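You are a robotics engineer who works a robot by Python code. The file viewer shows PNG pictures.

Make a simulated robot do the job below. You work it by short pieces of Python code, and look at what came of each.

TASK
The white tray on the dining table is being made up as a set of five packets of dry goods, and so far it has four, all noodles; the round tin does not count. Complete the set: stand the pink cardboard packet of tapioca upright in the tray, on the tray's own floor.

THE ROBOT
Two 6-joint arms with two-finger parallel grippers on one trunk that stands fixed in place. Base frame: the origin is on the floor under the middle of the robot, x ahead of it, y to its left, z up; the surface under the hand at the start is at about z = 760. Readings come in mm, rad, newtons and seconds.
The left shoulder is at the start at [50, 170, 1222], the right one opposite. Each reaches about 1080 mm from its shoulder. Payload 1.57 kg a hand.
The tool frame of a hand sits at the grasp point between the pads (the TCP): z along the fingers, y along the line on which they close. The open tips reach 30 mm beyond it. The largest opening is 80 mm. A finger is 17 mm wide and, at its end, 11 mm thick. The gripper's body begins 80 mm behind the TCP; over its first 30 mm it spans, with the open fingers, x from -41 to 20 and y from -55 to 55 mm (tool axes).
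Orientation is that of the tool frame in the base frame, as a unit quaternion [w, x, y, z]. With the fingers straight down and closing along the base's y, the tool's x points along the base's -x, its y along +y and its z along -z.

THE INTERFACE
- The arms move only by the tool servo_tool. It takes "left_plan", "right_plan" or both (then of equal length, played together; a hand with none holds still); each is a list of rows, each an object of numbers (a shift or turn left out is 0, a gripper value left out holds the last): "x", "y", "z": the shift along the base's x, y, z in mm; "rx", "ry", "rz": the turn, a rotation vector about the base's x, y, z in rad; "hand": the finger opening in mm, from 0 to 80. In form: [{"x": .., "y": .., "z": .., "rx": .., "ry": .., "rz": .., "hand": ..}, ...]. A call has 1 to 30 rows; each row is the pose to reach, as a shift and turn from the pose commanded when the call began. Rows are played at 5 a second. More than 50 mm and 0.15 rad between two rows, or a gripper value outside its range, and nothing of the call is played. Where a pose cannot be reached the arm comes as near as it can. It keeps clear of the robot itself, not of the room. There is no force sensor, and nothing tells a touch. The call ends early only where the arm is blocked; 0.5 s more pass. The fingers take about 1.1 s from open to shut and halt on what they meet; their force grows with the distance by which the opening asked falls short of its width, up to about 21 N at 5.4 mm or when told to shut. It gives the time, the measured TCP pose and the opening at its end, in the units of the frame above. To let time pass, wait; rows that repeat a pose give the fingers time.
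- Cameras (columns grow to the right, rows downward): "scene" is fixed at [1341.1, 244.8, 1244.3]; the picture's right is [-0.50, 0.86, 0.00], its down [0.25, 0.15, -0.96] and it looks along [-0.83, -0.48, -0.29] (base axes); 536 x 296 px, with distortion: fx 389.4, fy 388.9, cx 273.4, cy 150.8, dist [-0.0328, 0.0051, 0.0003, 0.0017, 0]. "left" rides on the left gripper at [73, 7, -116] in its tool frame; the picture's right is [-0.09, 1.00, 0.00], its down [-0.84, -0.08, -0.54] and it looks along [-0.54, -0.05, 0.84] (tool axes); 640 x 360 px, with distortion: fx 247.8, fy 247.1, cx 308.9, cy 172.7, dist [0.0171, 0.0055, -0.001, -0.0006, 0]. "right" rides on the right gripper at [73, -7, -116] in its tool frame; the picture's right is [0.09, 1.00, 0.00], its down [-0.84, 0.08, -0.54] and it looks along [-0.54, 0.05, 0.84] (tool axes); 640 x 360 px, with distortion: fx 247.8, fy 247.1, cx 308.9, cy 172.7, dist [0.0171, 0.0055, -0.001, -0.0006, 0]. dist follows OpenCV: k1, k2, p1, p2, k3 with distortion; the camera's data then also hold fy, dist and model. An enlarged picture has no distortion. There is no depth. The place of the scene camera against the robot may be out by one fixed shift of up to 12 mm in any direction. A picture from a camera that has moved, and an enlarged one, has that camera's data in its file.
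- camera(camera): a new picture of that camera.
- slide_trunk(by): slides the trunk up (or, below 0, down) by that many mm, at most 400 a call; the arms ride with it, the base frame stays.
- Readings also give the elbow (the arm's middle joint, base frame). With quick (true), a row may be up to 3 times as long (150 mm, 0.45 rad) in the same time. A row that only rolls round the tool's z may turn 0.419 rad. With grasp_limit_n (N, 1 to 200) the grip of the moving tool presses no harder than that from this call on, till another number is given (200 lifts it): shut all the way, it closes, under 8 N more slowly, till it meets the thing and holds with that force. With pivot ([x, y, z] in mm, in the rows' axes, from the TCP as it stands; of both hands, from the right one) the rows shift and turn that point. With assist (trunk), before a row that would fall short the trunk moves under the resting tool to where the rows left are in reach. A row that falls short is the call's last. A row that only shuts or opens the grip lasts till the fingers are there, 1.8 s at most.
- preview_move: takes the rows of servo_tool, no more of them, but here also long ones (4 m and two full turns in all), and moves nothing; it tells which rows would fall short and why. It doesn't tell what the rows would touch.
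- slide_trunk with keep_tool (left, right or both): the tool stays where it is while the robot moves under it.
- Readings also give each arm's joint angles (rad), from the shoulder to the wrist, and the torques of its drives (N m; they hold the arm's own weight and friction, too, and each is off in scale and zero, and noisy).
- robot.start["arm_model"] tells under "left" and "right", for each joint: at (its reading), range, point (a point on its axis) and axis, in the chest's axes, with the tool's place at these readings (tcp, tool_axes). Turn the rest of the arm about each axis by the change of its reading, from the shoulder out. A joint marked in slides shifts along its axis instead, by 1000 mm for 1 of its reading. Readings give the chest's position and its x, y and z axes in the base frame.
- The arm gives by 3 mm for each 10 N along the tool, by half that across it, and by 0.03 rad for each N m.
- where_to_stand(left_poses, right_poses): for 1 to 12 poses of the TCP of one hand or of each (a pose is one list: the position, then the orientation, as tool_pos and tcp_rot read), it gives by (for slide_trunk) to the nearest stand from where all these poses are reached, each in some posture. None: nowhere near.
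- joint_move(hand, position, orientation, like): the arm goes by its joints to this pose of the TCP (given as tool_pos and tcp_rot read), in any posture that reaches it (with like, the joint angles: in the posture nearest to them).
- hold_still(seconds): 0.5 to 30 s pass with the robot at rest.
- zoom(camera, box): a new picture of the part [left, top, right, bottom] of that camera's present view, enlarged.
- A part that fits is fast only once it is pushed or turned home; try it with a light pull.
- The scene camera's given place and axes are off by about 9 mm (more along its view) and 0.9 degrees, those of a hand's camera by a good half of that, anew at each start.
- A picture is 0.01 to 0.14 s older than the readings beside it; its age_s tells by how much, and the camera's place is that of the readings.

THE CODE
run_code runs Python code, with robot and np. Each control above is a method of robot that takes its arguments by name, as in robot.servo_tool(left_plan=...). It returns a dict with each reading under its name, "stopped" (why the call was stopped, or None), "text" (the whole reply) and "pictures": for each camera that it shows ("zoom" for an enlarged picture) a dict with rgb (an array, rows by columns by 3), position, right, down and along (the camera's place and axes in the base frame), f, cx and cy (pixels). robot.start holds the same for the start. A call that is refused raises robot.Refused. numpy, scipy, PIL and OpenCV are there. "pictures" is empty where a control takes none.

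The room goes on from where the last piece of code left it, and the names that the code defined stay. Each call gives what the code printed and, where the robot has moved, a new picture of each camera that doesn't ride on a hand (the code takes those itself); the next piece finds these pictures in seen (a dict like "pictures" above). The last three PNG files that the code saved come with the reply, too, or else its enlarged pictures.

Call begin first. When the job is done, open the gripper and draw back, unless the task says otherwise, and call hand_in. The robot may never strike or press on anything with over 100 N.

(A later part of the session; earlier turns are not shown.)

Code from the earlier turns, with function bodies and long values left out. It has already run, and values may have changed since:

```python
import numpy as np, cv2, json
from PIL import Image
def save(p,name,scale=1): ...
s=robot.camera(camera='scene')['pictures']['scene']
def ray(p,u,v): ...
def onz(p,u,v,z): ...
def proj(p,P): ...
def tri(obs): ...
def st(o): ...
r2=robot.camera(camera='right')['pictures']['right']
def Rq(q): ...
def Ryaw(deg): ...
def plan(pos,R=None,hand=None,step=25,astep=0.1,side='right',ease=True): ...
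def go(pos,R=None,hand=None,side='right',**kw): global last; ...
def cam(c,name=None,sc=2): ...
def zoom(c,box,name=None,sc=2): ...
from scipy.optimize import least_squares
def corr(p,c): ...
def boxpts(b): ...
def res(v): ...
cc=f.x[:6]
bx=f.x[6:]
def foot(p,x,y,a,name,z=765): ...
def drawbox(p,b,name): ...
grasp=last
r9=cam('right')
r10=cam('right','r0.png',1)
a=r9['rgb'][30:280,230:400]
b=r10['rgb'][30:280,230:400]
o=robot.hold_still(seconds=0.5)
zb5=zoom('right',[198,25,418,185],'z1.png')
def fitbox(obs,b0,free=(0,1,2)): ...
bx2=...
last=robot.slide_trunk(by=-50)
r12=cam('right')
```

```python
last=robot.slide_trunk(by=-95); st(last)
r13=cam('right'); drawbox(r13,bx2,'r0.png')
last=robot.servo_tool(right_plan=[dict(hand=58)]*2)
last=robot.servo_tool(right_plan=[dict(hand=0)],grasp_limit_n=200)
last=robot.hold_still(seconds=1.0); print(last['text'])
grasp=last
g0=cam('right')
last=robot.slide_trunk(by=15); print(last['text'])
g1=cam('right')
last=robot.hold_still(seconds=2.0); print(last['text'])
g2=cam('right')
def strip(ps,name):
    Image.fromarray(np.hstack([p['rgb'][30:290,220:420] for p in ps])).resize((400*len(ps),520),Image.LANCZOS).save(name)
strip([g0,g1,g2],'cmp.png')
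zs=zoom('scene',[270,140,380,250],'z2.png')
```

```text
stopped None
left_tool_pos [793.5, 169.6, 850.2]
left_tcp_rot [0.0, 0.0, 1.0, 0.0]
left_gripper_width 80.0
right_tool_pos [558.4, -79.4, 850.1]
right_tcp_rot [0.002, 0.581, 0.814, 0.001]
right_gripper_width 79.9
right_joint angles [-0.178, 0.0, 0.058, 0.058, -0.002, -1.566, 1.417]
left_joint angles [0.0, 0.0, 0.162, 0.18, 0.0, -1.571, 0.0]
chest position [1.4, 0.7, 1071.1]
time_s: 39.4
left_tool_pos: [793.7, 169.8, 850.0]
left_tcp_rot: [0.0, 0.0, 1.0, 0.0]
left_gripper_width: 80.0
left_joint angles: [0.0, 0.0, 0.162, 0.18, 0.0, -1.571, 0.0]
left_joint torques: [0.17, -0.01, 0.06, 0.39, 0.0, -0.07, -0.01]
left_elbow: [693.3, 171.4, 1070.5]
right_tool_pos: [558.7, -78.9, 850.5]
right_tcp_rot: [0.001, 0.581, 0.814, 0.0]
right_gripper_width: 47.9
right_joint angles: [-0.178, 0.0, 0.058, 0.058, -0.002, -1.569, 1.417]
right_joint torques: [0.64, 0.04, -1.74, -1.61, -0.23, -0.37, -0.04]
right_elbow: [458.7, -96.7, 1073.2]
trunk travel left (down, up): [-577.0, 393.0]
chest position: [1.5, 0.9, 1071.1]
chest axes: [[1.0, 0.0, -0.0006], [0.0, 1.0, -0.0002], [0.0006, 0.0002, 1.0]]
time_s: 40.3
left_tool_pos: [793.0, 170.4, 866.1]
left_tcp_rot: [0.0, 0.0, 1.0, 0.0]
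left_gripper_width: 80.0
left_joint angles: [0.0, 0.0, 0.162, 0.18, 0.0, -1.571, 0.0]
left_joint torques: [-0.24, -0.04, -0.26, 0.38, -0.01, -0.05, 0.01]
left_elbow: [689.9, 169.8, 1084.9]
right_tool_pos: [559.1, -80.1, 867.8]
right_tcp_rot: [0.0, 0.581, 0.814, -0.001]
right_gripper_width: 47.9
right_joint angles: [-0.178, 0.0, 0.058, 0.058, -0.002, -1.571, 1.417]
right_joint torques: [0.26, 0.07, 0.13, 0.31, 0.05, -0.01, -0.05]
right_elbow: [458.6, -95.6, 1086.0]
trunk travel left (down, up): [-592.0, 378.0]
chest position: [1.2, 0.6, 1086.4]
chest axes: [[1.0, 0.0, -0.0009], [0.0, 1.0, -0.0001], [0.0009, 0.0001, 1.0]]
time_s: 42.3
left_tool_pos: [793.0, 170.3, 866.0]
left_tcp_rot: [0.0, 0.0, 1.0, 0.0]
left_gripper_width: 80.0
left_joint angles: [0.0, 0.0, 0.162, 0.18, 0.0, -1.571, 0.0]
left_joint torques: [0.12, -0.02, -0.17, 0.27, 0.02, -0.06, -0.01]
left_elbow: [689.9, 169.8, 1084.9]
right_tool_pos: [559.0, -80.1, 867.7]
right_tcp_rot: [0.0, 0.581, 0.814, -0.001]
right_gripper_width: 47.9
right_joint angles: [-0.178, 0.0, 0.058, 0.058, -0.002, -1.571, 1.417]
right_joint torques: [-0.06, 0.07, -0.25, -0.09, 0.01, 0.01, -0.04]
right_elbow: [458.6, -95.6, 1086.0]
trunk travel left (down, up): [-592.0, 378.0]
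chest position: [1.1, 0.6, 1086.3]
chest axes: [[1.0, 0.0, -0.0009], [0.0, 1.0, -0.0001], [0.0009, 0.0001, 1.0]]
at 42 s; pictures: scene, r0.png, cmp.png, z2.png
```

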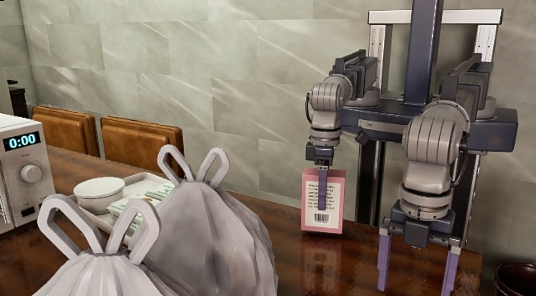

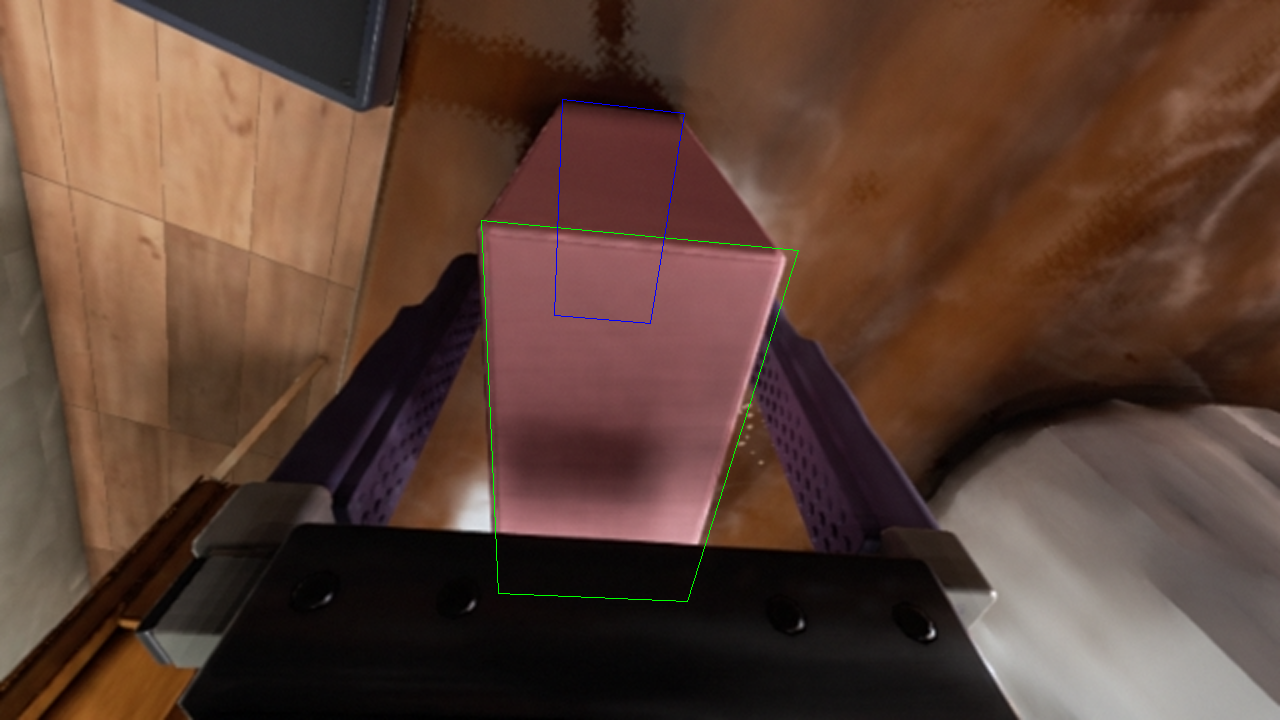

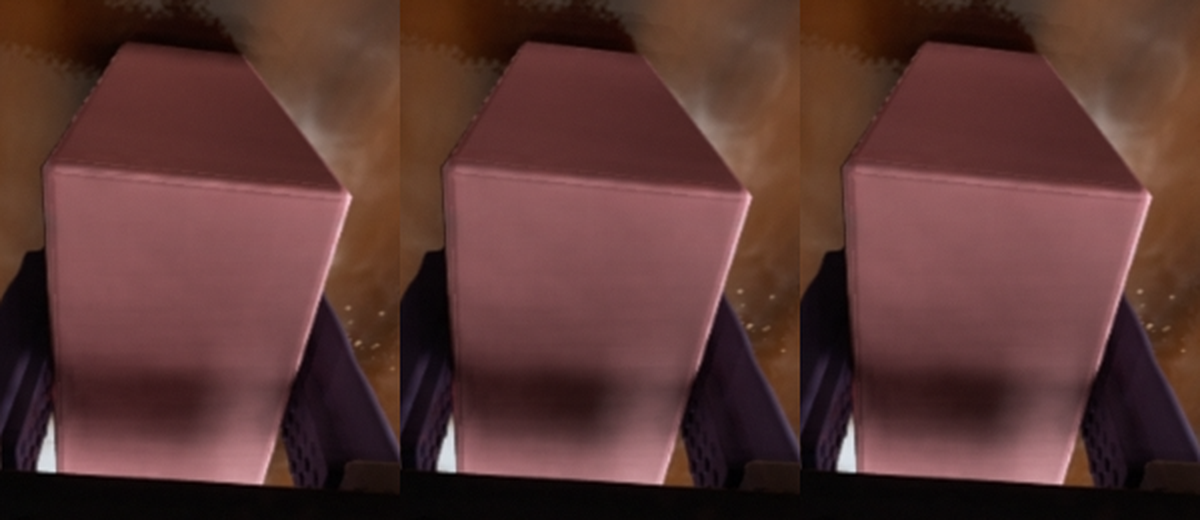

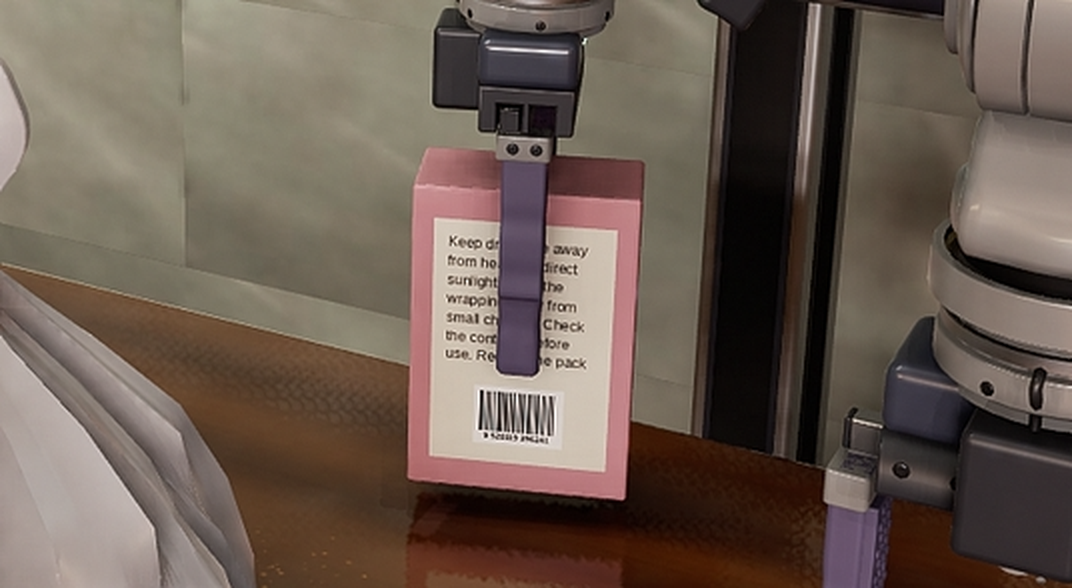

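```python
def slip(p,ref=None):
    ref=g2 if ref is None else ref
    a=cv2.cvtColor(ref['rgb'],cv2.COLOR_RGB2GRAY).astype(np.float32);b=cv2.cvtColor(p['rgb'],cv2.COLOR_RGB2GRAY).astype(np.float32)
    t=a[100:140,260:370];m=cv2.matchTemplate(b[80:160,260:370],t,cv2.TM_CCOEFF_NORMED)
    return int(m.argmax())-20,round(float(m.max()),2)
G=[]
for i in range(5):
    last=robot.slide_trunk(by=15)
    p=cam('right');G.append(p);sl=slip(p)
    print(last['time_s'],last['right_tool_pos'],last['right_gripper_width'],sl)
    if abs(sl[0])>1 or last['right_gripper_width']<45: break
strip([g2,G[0],G[-1]],'cmp.png')
```

```text
43.0 [559.0, -79.3, 882.1] 47.9 (0, 0.99)
43.9 [558.1, -78.0, 896.5] 47.9 (0, 0.99)
44.8 [558.7, -79.6, 910.0] 47.9 (0, 0.99)
45.6 [559.2, -78.6, 926.1] 47.9 (0, 0.99)
46.6 [559.9, -77.7, 940.4] 47.9 (0, 0.99)
at 47 s; pictures: scene, cmp.png
```

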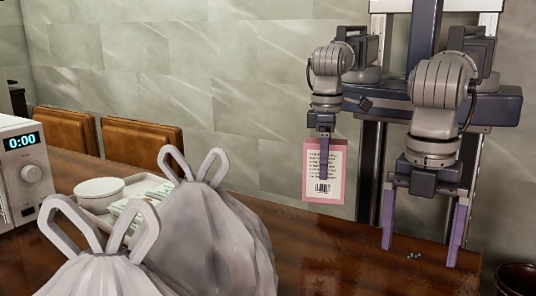

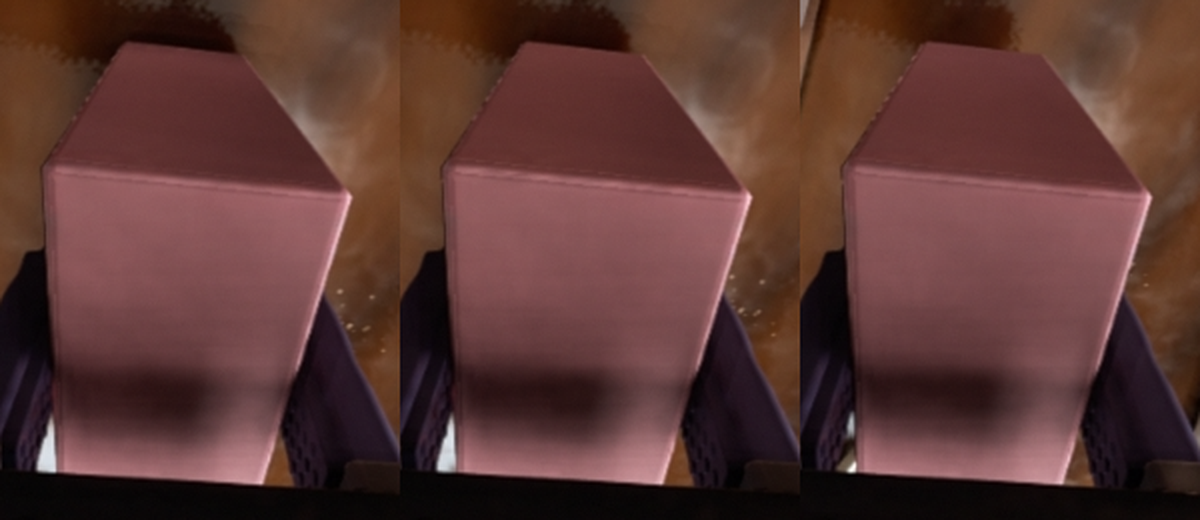

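```python
go([560,-290,last['right_tool_pos'][2]],Ryaw(-92),step=12)
p=cam('right','r.png');print(slip(p))
```

```text
stopped None
left_tool_pos [793.8, 169.4, 939.5]
left_tcp_rot [0.0, 0.0, 1.0, 0.0]
left_gripper_width 80.0
right_tool_pos [559.3, -290.7, 939.9]
right_tcp_rot [0.001, 0.718, 0.696, -0.001]
right_gripper_width 47.9
right_joint angles [0.232, 0.0, 0.061, 0.061, 0.0, -1.569, 1.37]
left_joint angles [0.0, 0.0, 0.162, 0.18, 0.0, -1.571, 0.0]
chest position [0.0, -0.3, 1160.3]
(-1, 0.85)
at 52 s; pictures: scene, r.png
```

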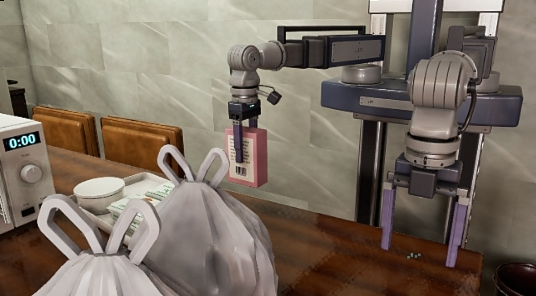

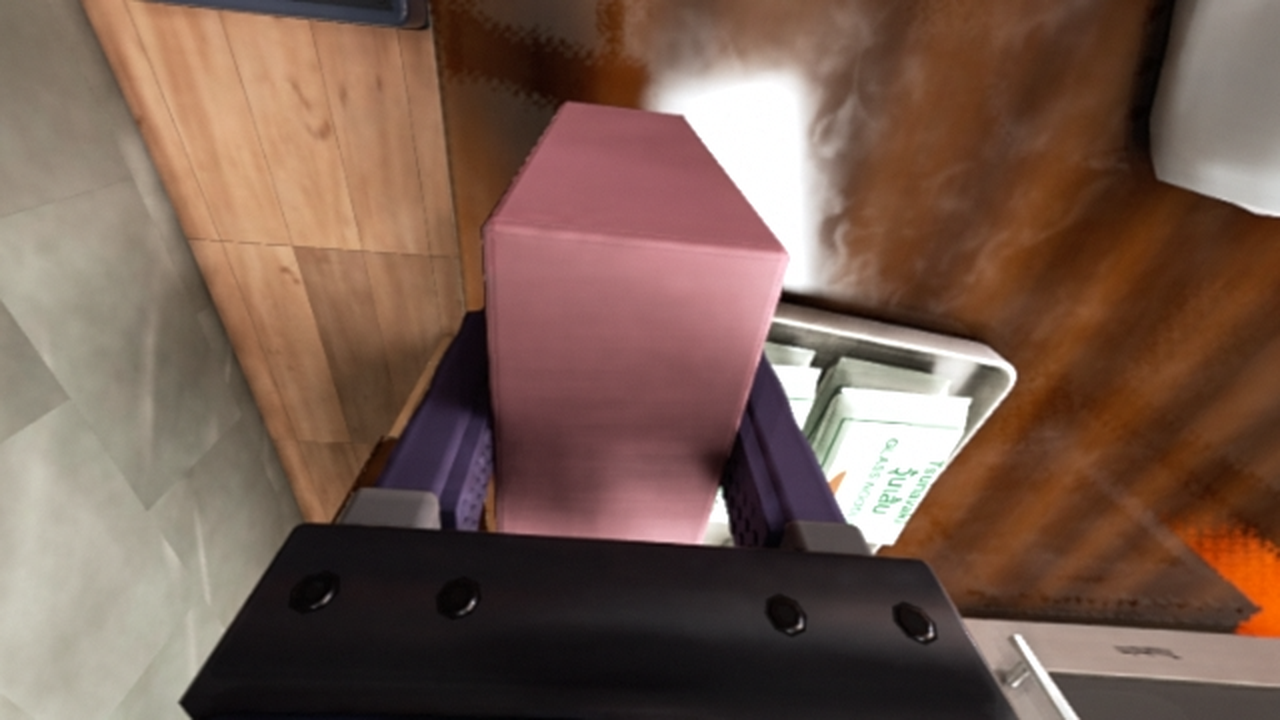

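```python
go([570,-560,last['right_tool_pos'][2]],Ryaw(-99),step=15)
go([612,-620,last['right_tool_pos'][2]],Ryaw(-99),step=10)
p=cam('right','r.png');print(slip(p))
zs=zoom('scene',[50,110,210,250],'z2.png')
```

```text
stopped None
left_tool_pos [793.0, 168.6, 940.4]
left_tcp_rot [0.0, 0.0, 1.0, 0.001]
left_gripper_width 80.0
right_tool_pos [569.6, -560.0, 938.6]
right_tcp_rot [0.003, 0.76, 0.65, 0.001]
right_gripper_width 47.9
right_joint angles [0.644, 0.0, 0.124, 0.124, 0.002, -1.566, 1.084]
left_joint angles [0.0, 0.0, 0.162, 0.18, 0.0, -1.571, 0.0]
chest position [1.9, -2.2, 1161.5]
stopped None
left_tool_pos [793.1, 168.5, 940.3]
left_tcp_rot [0.0, 0.0, 1.0, 0.001]
left_gripper_width 80.0
right_tool_pos [613.1, -622.8, 939.6]
right_tcp_rot [-0.004, 0.76, 0.649, 0.001]
right_gripper_width 47.9
right_joint angles [0.677, 0.0, 0.161, 0.161, 0.005, -1.576, 1.051]
left_joint angles [0.0, 0.0, 0.162, 0.18, 0.0, -1.571, 0.0]
chest position [2.0, -2.3, 1161.5]
(0, 0.97)
at 61 s; pictures: scene, r.png, z2.png
```

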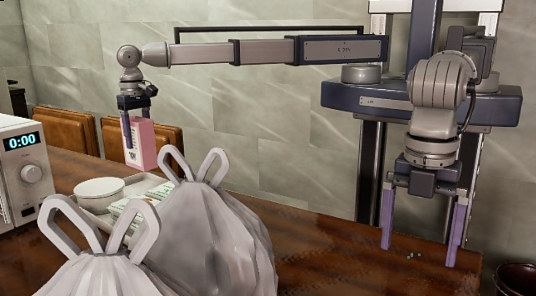

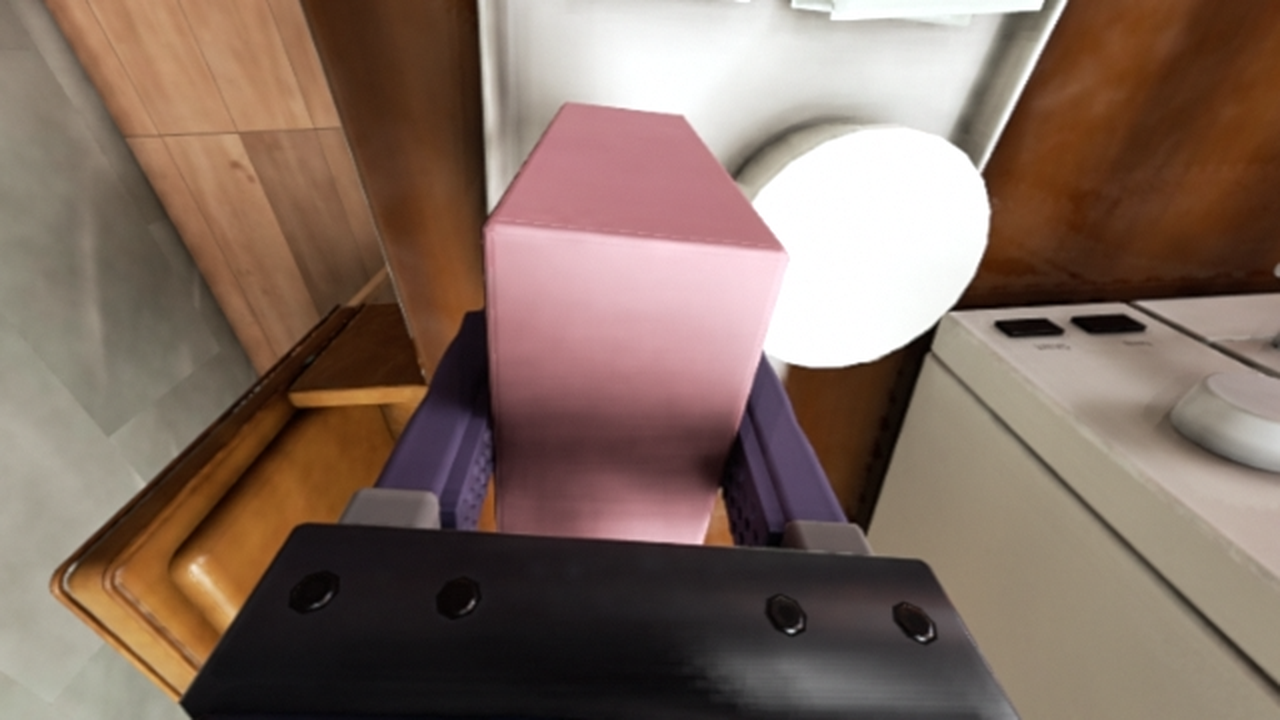

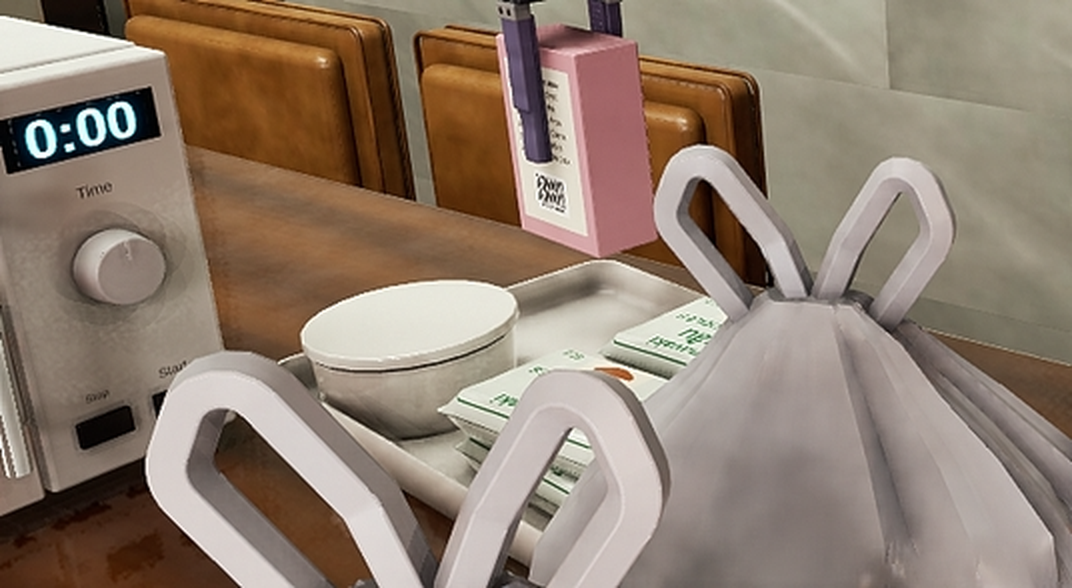

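```python
last=robot.servo_tool(right_plan=[dict(y=1),dict(y=2)])
for d in (-20,-20,-20,-15):
    last=robot.slide_trunk(by=d)
    print(last['right_tool_pos'],last['trunk travel left (down, up)'],last['right_gripper_width'],last['right_joint torques'])
p=cam('right','r.png');print(slip(p))
S0=zoom('scene',[100,140,190,190],'z1.png')
zs=zoom('scene',[70,130,190,230],'z2.png')
```

```text
[611.9, -619.3, 921.0] [-647.0, 323.0] 47.9 [0.18, 0.08, -0.18, -0.1, 0.05, 0.03, -0.04]
[612.6, -617.3, 900.3] [-627.0, 343.0] 47.9 [0.25, 0.07, 0.16, 0.14, 0.07, -0.03, -0.03]
[613.1, -618.3, 880.0] [-607.0, 363.0] 47.9 [0.39, 0.06, 0.07, 0.21, 0.11, 0.01, -0.07]
[611.6, -619.0, 866.1] [-592.0, 378.0] 47.9 [0.1, 0.08, 0.05, 0.11, 0.03, 0.01, -0.03]
(0, 0.94)
at 65 s; pictures: scene, r.png, z1.png, z2.png
```

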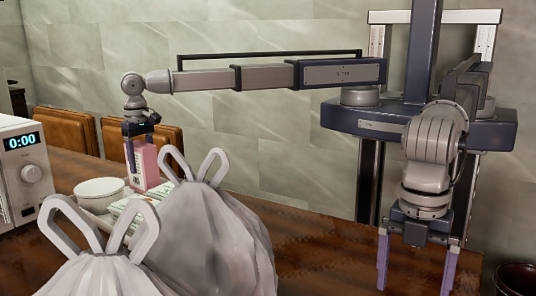

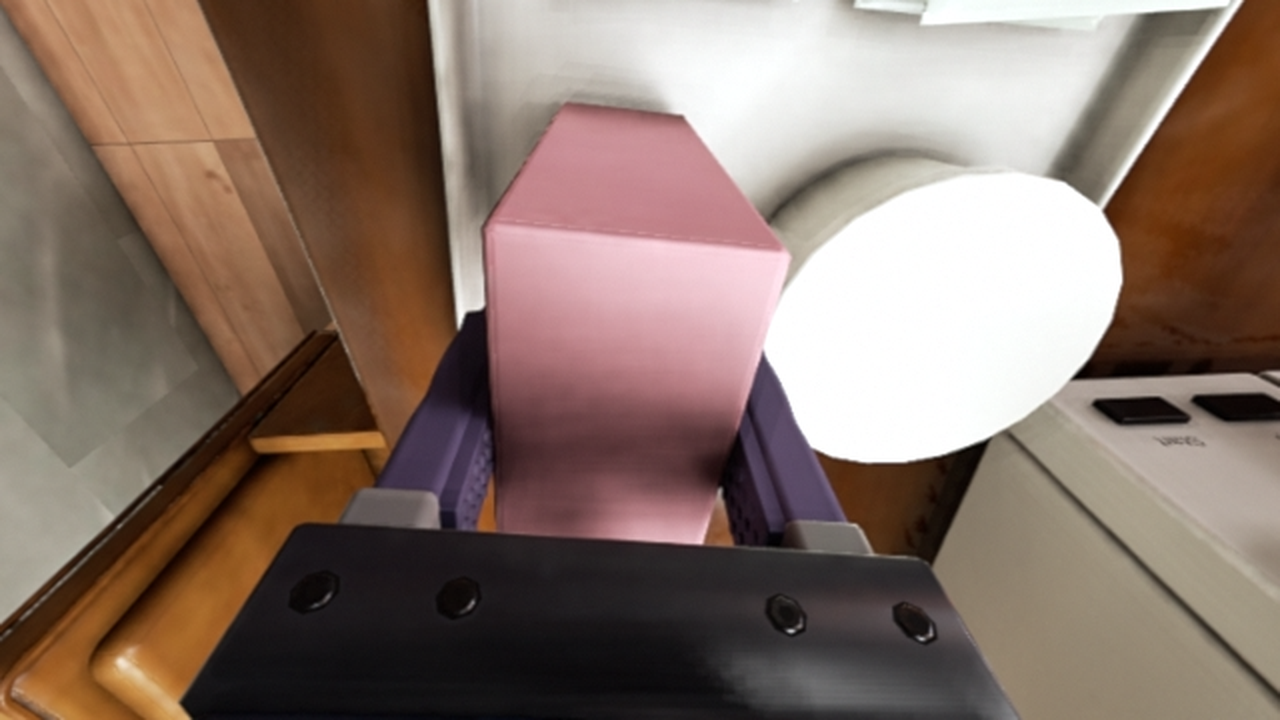

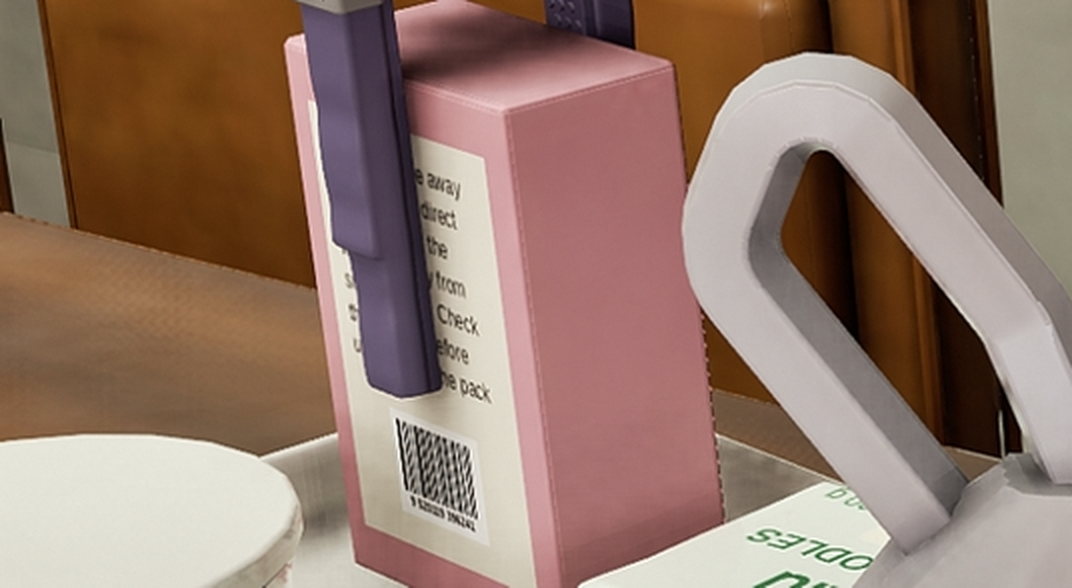

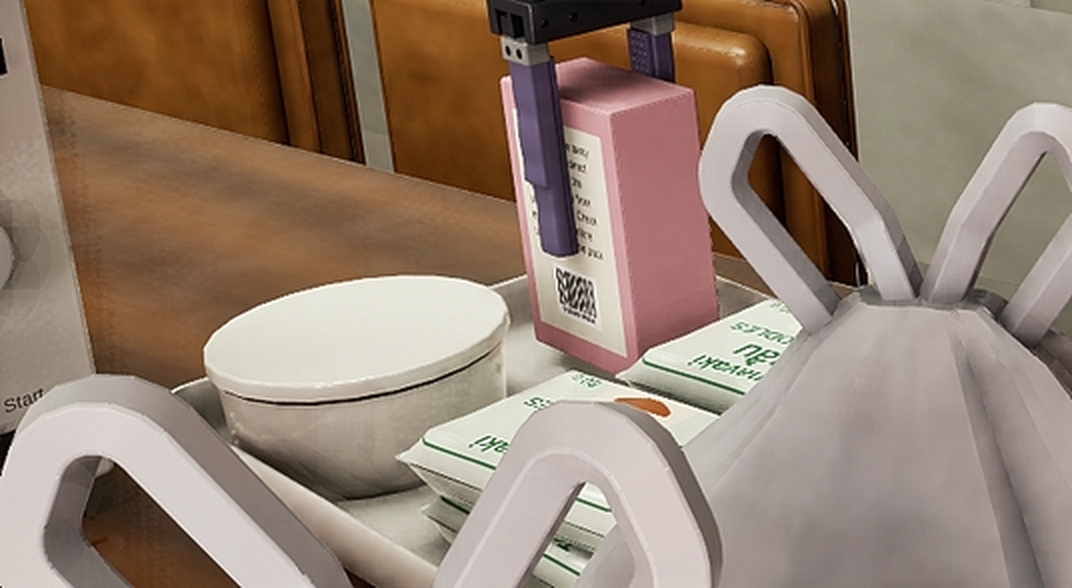

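```python
def track(p,ref,box):
    a=cv2.cvtColor(ref['rgb'],cv2.COLOR_RGB2GRAY);b=cv2.cvtColor(p['rgb'],cv2.COLOR_RGB2GRAY)
    a=cv2.GaussianBlur(a,(0,0),1);b=cv2.GaussianBlur(b,(0,0),1)
    x0,y0,x1,y1=box;m=cv2.matchTemplate(b,a[y0:y1,x0:x1],cv2.TM_CCOEFF_NORMED)
    _,mx,_,(x,y)=cv2.minMaxLoc(m)
    dy=0.5*(m[y-1,x]-m[y+1,x])/(m[y-1,x]-2*m[y,x]+m[y+1,x]) if 0<y<m.shape[0]-1 else 0
    return x-x0,round(float(y+dy-y0),1),round(mx,2)
def stepdown(d):
    global last,Sk
    last=robot.slide_trunk(by=-d)
    Sk=zoom('scene',[100,140,190,190])
    print(last['right_tool_pos'],last['trunk travel left (down, up)'],last['right_joint torques'],'box',track(Sk,S0,(215,35,320,110)),'finger',track(Sk,S0,(160,110,200,200)))
for d in (5,3,2,2): stepdown(d)
p=cam('right','r.png');save(Sk,'z1.png',2)
```

```text
[612.4, -619.6, 861.8] [-587.0, 383.0] [0.41, 0.05, -0.31, -0.03, 0.0, -0.04, -0.07] box (1, 11.5, 1.0) finger (1, 10.7, 1.0)
[613.0, -619.3, 857.5] [-584.0, 386.0] [-0.34, 0.07, 0.07, 0.15, 0.02, 0.01, -0.04] box (2, 17.1, 1.0) finger (2, 16.4, 1.0)
[611.4, -618.8, 855.5] [-582.0, 388.0] [-0.41, 0.08, 0.2, 0.3, -0.04, -0.02, 0.01] box (3, 20.1, 1.0) finger (3, 19.4, 0.99)
[611.6, -618.2, 854.3] [-580.0, 390.0] [0.87, 0.06, 0.07, 0.08, -0.27, -0.22, 0.04] box (5, 22.9, 1.0) finger (4, 20.9, 0.98)
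at 67 s; pictures: scene, r.png, z1.png
```

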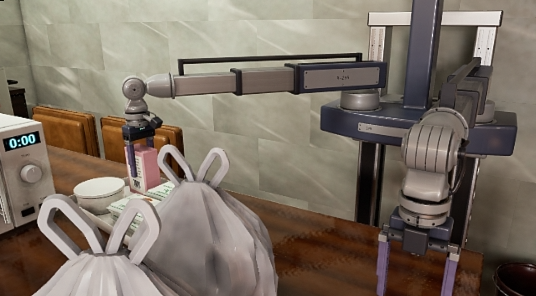

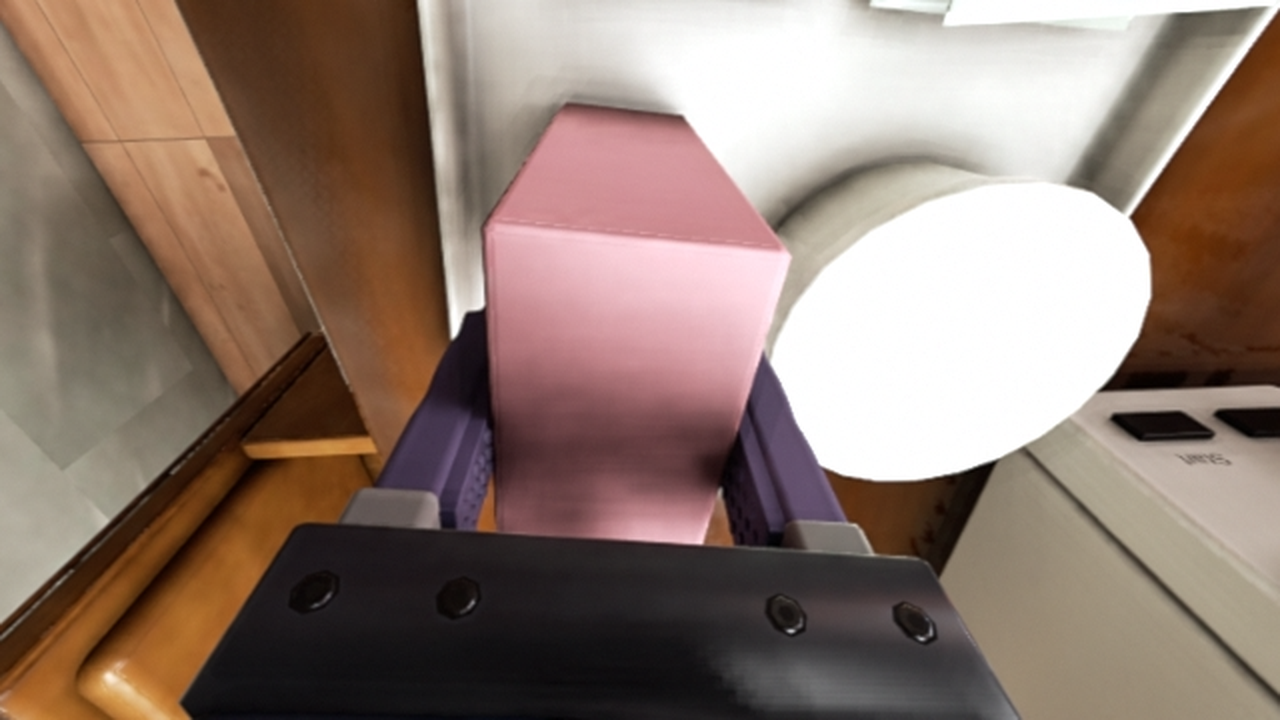

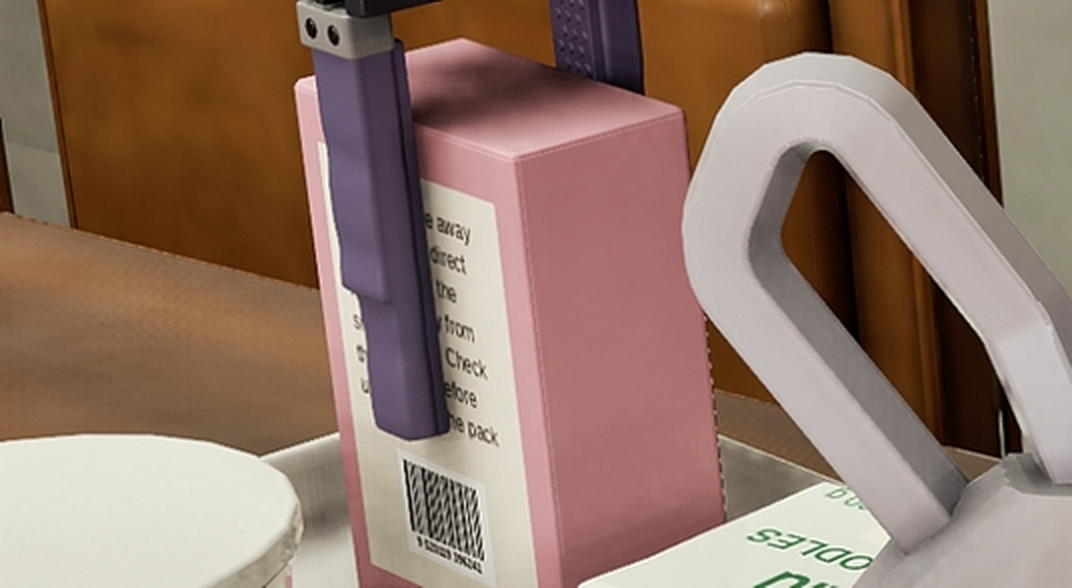

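```python
stepdown(1)
last=robot.hold_still(seconds=0.5)
Sk=zoom('scene',[100,140,190,190])
print(last['right_tool_pos'],last['right_tcp_rot'],last['right_joint torques'],'box',track(Sk,S0,(215,35,320,110)),'finger',track(Sk,S0,(160,110,200,200)))
```

```text
[611.6, -618.2, 854.2] [-579.0, 391.0] [0.63, 0.08, 0.11, 0.18, -0.04, 0.02, 0.0] box (5, 23.1, 1.0) finger (4, 21.1, 0.98)
[611.6, -618.3, 854.2] [0.0, 0.76, 0.65, -0.001] [0.4, 0.07, 0.15, 0.22, 0.05, -0.09, -0.01] box (5, 23.2, 1.0) finger (4, 21.1, 0.98)
at 68 s; pictures: scene, 111_zoom.png, 113_zoom.png
```

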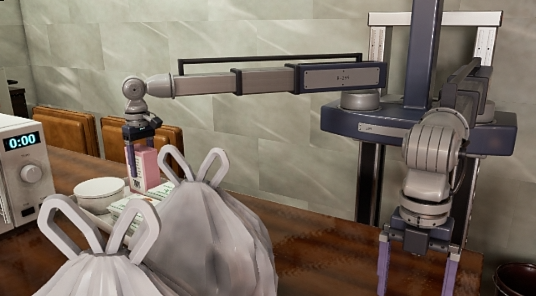

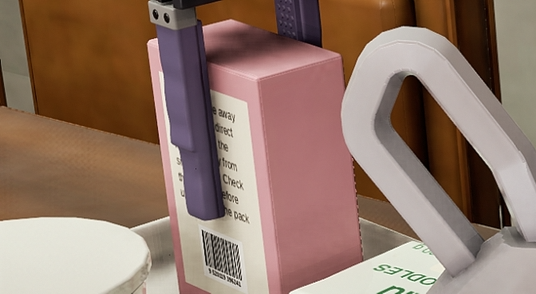

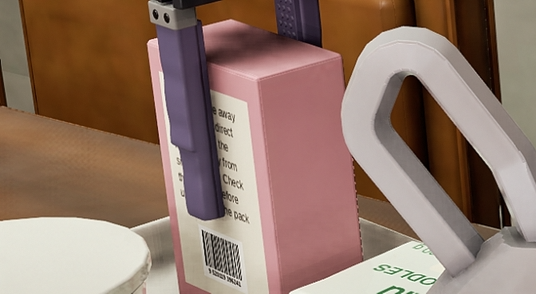

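```python
last=robot.servo_tool(right_plan=[dict(hand=52),dict(hand=56),dict(hand=62),dict(hand=68),dict(hand=68)]); st(last)
Sk=zoom('scene',[100,140,190,190],'z1.png')
print('box',track(Sk,S0,(215,35,320,110)))
p=cam('right','r.png')
```

```text
stopped None
left_tool_pos [793.9, 170.2, 852.3]
left_tcp_rot [0.0, 0.0, 1.0, 0.001]
left_gripper_width 80.0
right_tool_pos [611.2, -617.7, 852.4]
right_tcp_rot [0.0, 0.76, 0.65, -0.001]
right_gripper_width 67.9
right_joint angles [0.674, 0.0, 0.159, 0.159, -0.002, -1.573, 1.054]
left_joint angles [0.0, 0.0, 0.162, 0.18, 0.0, -1.571, 0.0]
chest position [0.4, -0.1, 1072.8]
box (6, 23.1, 0.99)
at 71 s; pictures: scene, z1.png, r.png
```

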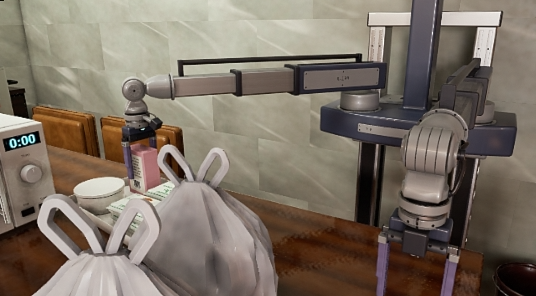

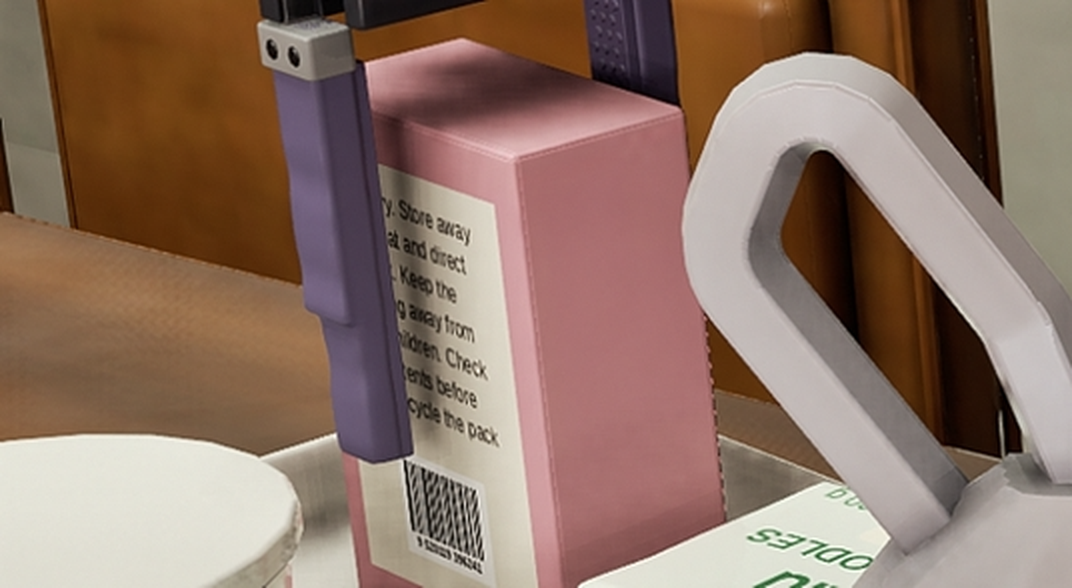

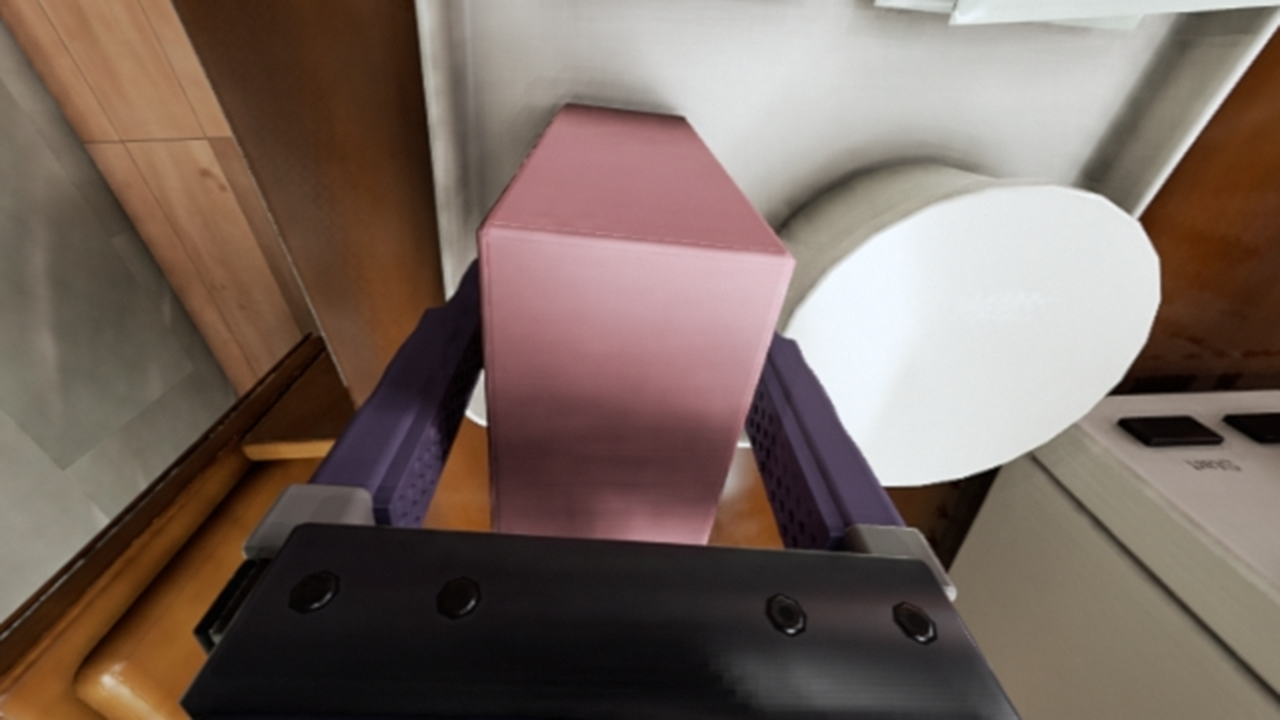

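```python
last=robot.slide_trunk(by=25)
last=robot.servo_tool(right_plan=[dict(hand=80)])
last=robot.slide_trunk(by=125); st(last)
pa=cam('right','r0.png')
last=robot.slide_trunk(by=138)
go([499.6,-502.4,last['right_tool_pos'][2]],Ryaw(0),step=25,astep=0.12)
last=robot.hold_still(seconds=2)
pf=cam('right')
zf=zoom('right',[130,40,440,220],'z1.png')
Sk=zoom('scene',[100,140,190,190]);print('box',track(Sk,S0,(215,35,320,110)))
sf=cam('scene')
Image.fromarray(np.vstack([np.hstack([r2['rgb'],pf['rgb']]),np.hstack([cv2.resize(s['rgb'],(640,360)),cv2.resize(sf['rgb'],(640,360))])])).save('cmp.png')
```

```text
stopped None
left_tool_pos [792.0, 170.7, 1002.2]
left_tcp_rot [0.0, 0.0, 1.0, 0.001]
left_gripper_width 80.0
right_tool_pos [612.6, -619.4, 1002.6]
right_tcp_rot [-0.001, 0.761, 0.649, -0.001]
right_gripper_width 80.0
right_joint angles [0.674, 0.0, 0.161, 0.161, 0.0, -1.573, 1.054]
left_joint angles [0.0, 0.0, 0.162, 0.18, 0.0, -1.571, 0.0]
chest position [1.3, -0.5, 1222.7]
stopped None
left_tool_pos [793.5, 168.6, 1140.9]
left_tcp_rot [0.0, 0.0, 1.0, 0.001]
left_gripper_width 80.0
right_tool_pos [499.0, -502.5, 1139.9]
right_tcp_rot [-0.004, -0.001, 1.0, 0.002]
right_gripper_width 80.0
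right_joint angles [0.635, 0.0, 0.08, 0.08, -0.003, -1.578, -0.637]
left_joint angles [0.0, 0.0, 0.162, 0.18, 0.0, -1.571, 0.0]
chest position [0.4, 0.0, 1361.0]
box (4, 22.8, 0.77)
at 83 s; pictures: scene, r0.png, z1.png, cmp.png
```

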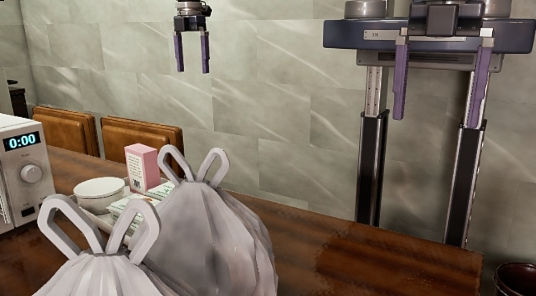

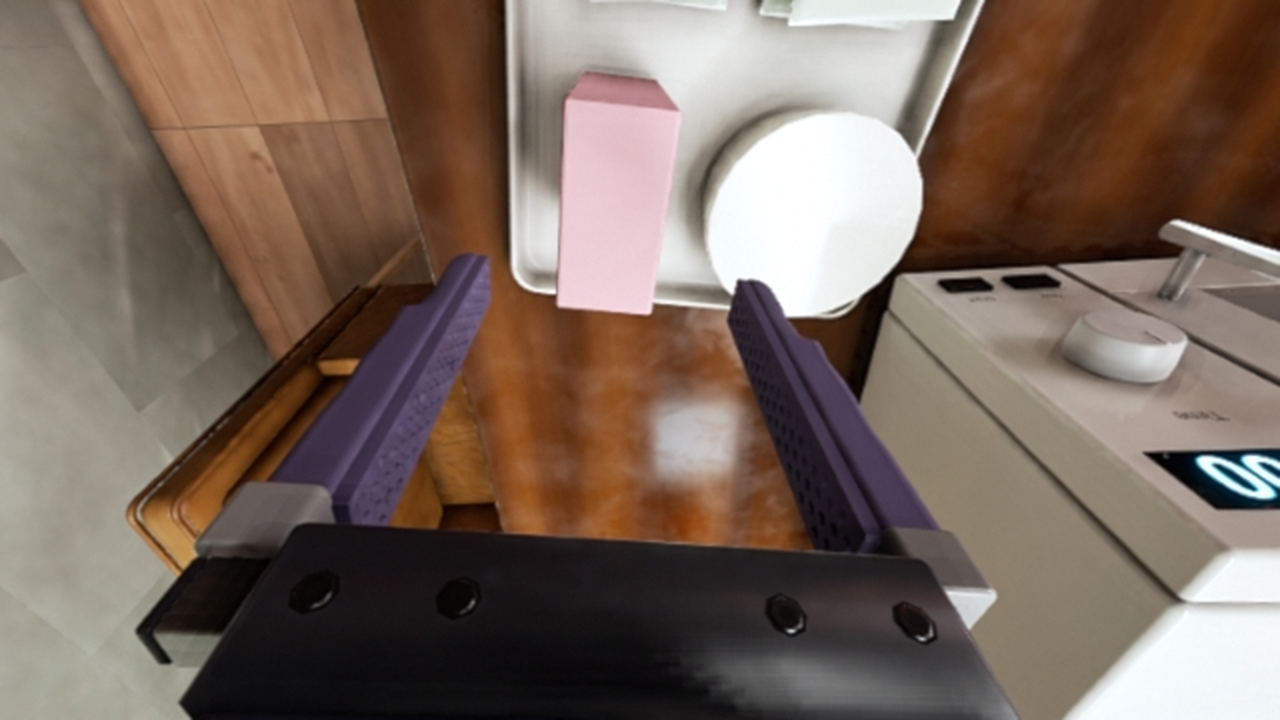

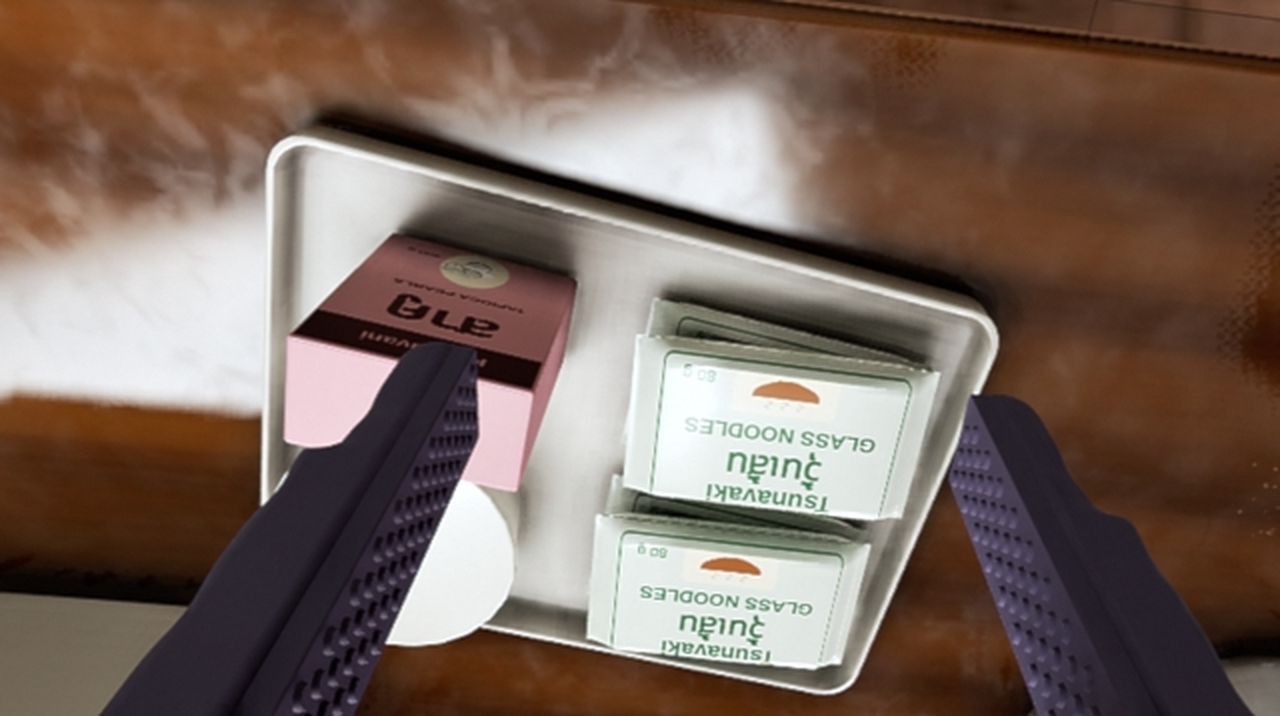

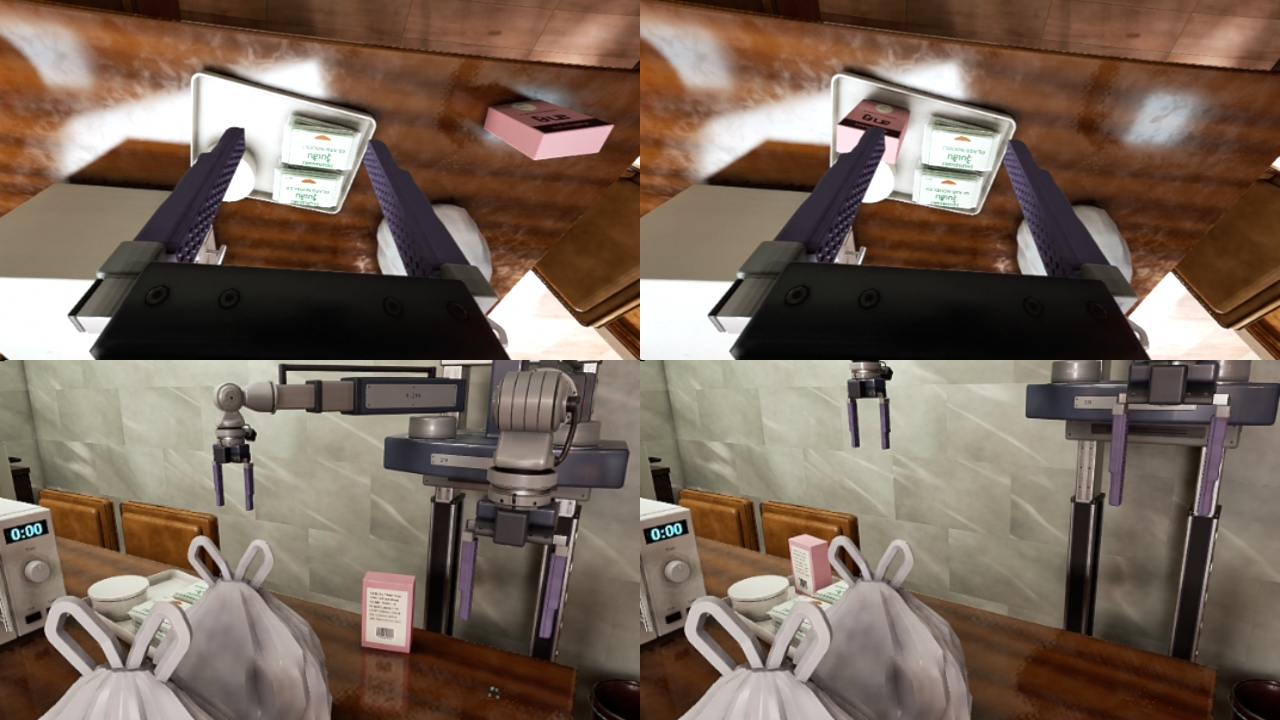

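Request:
hand_in()

```text
Handed in.
```

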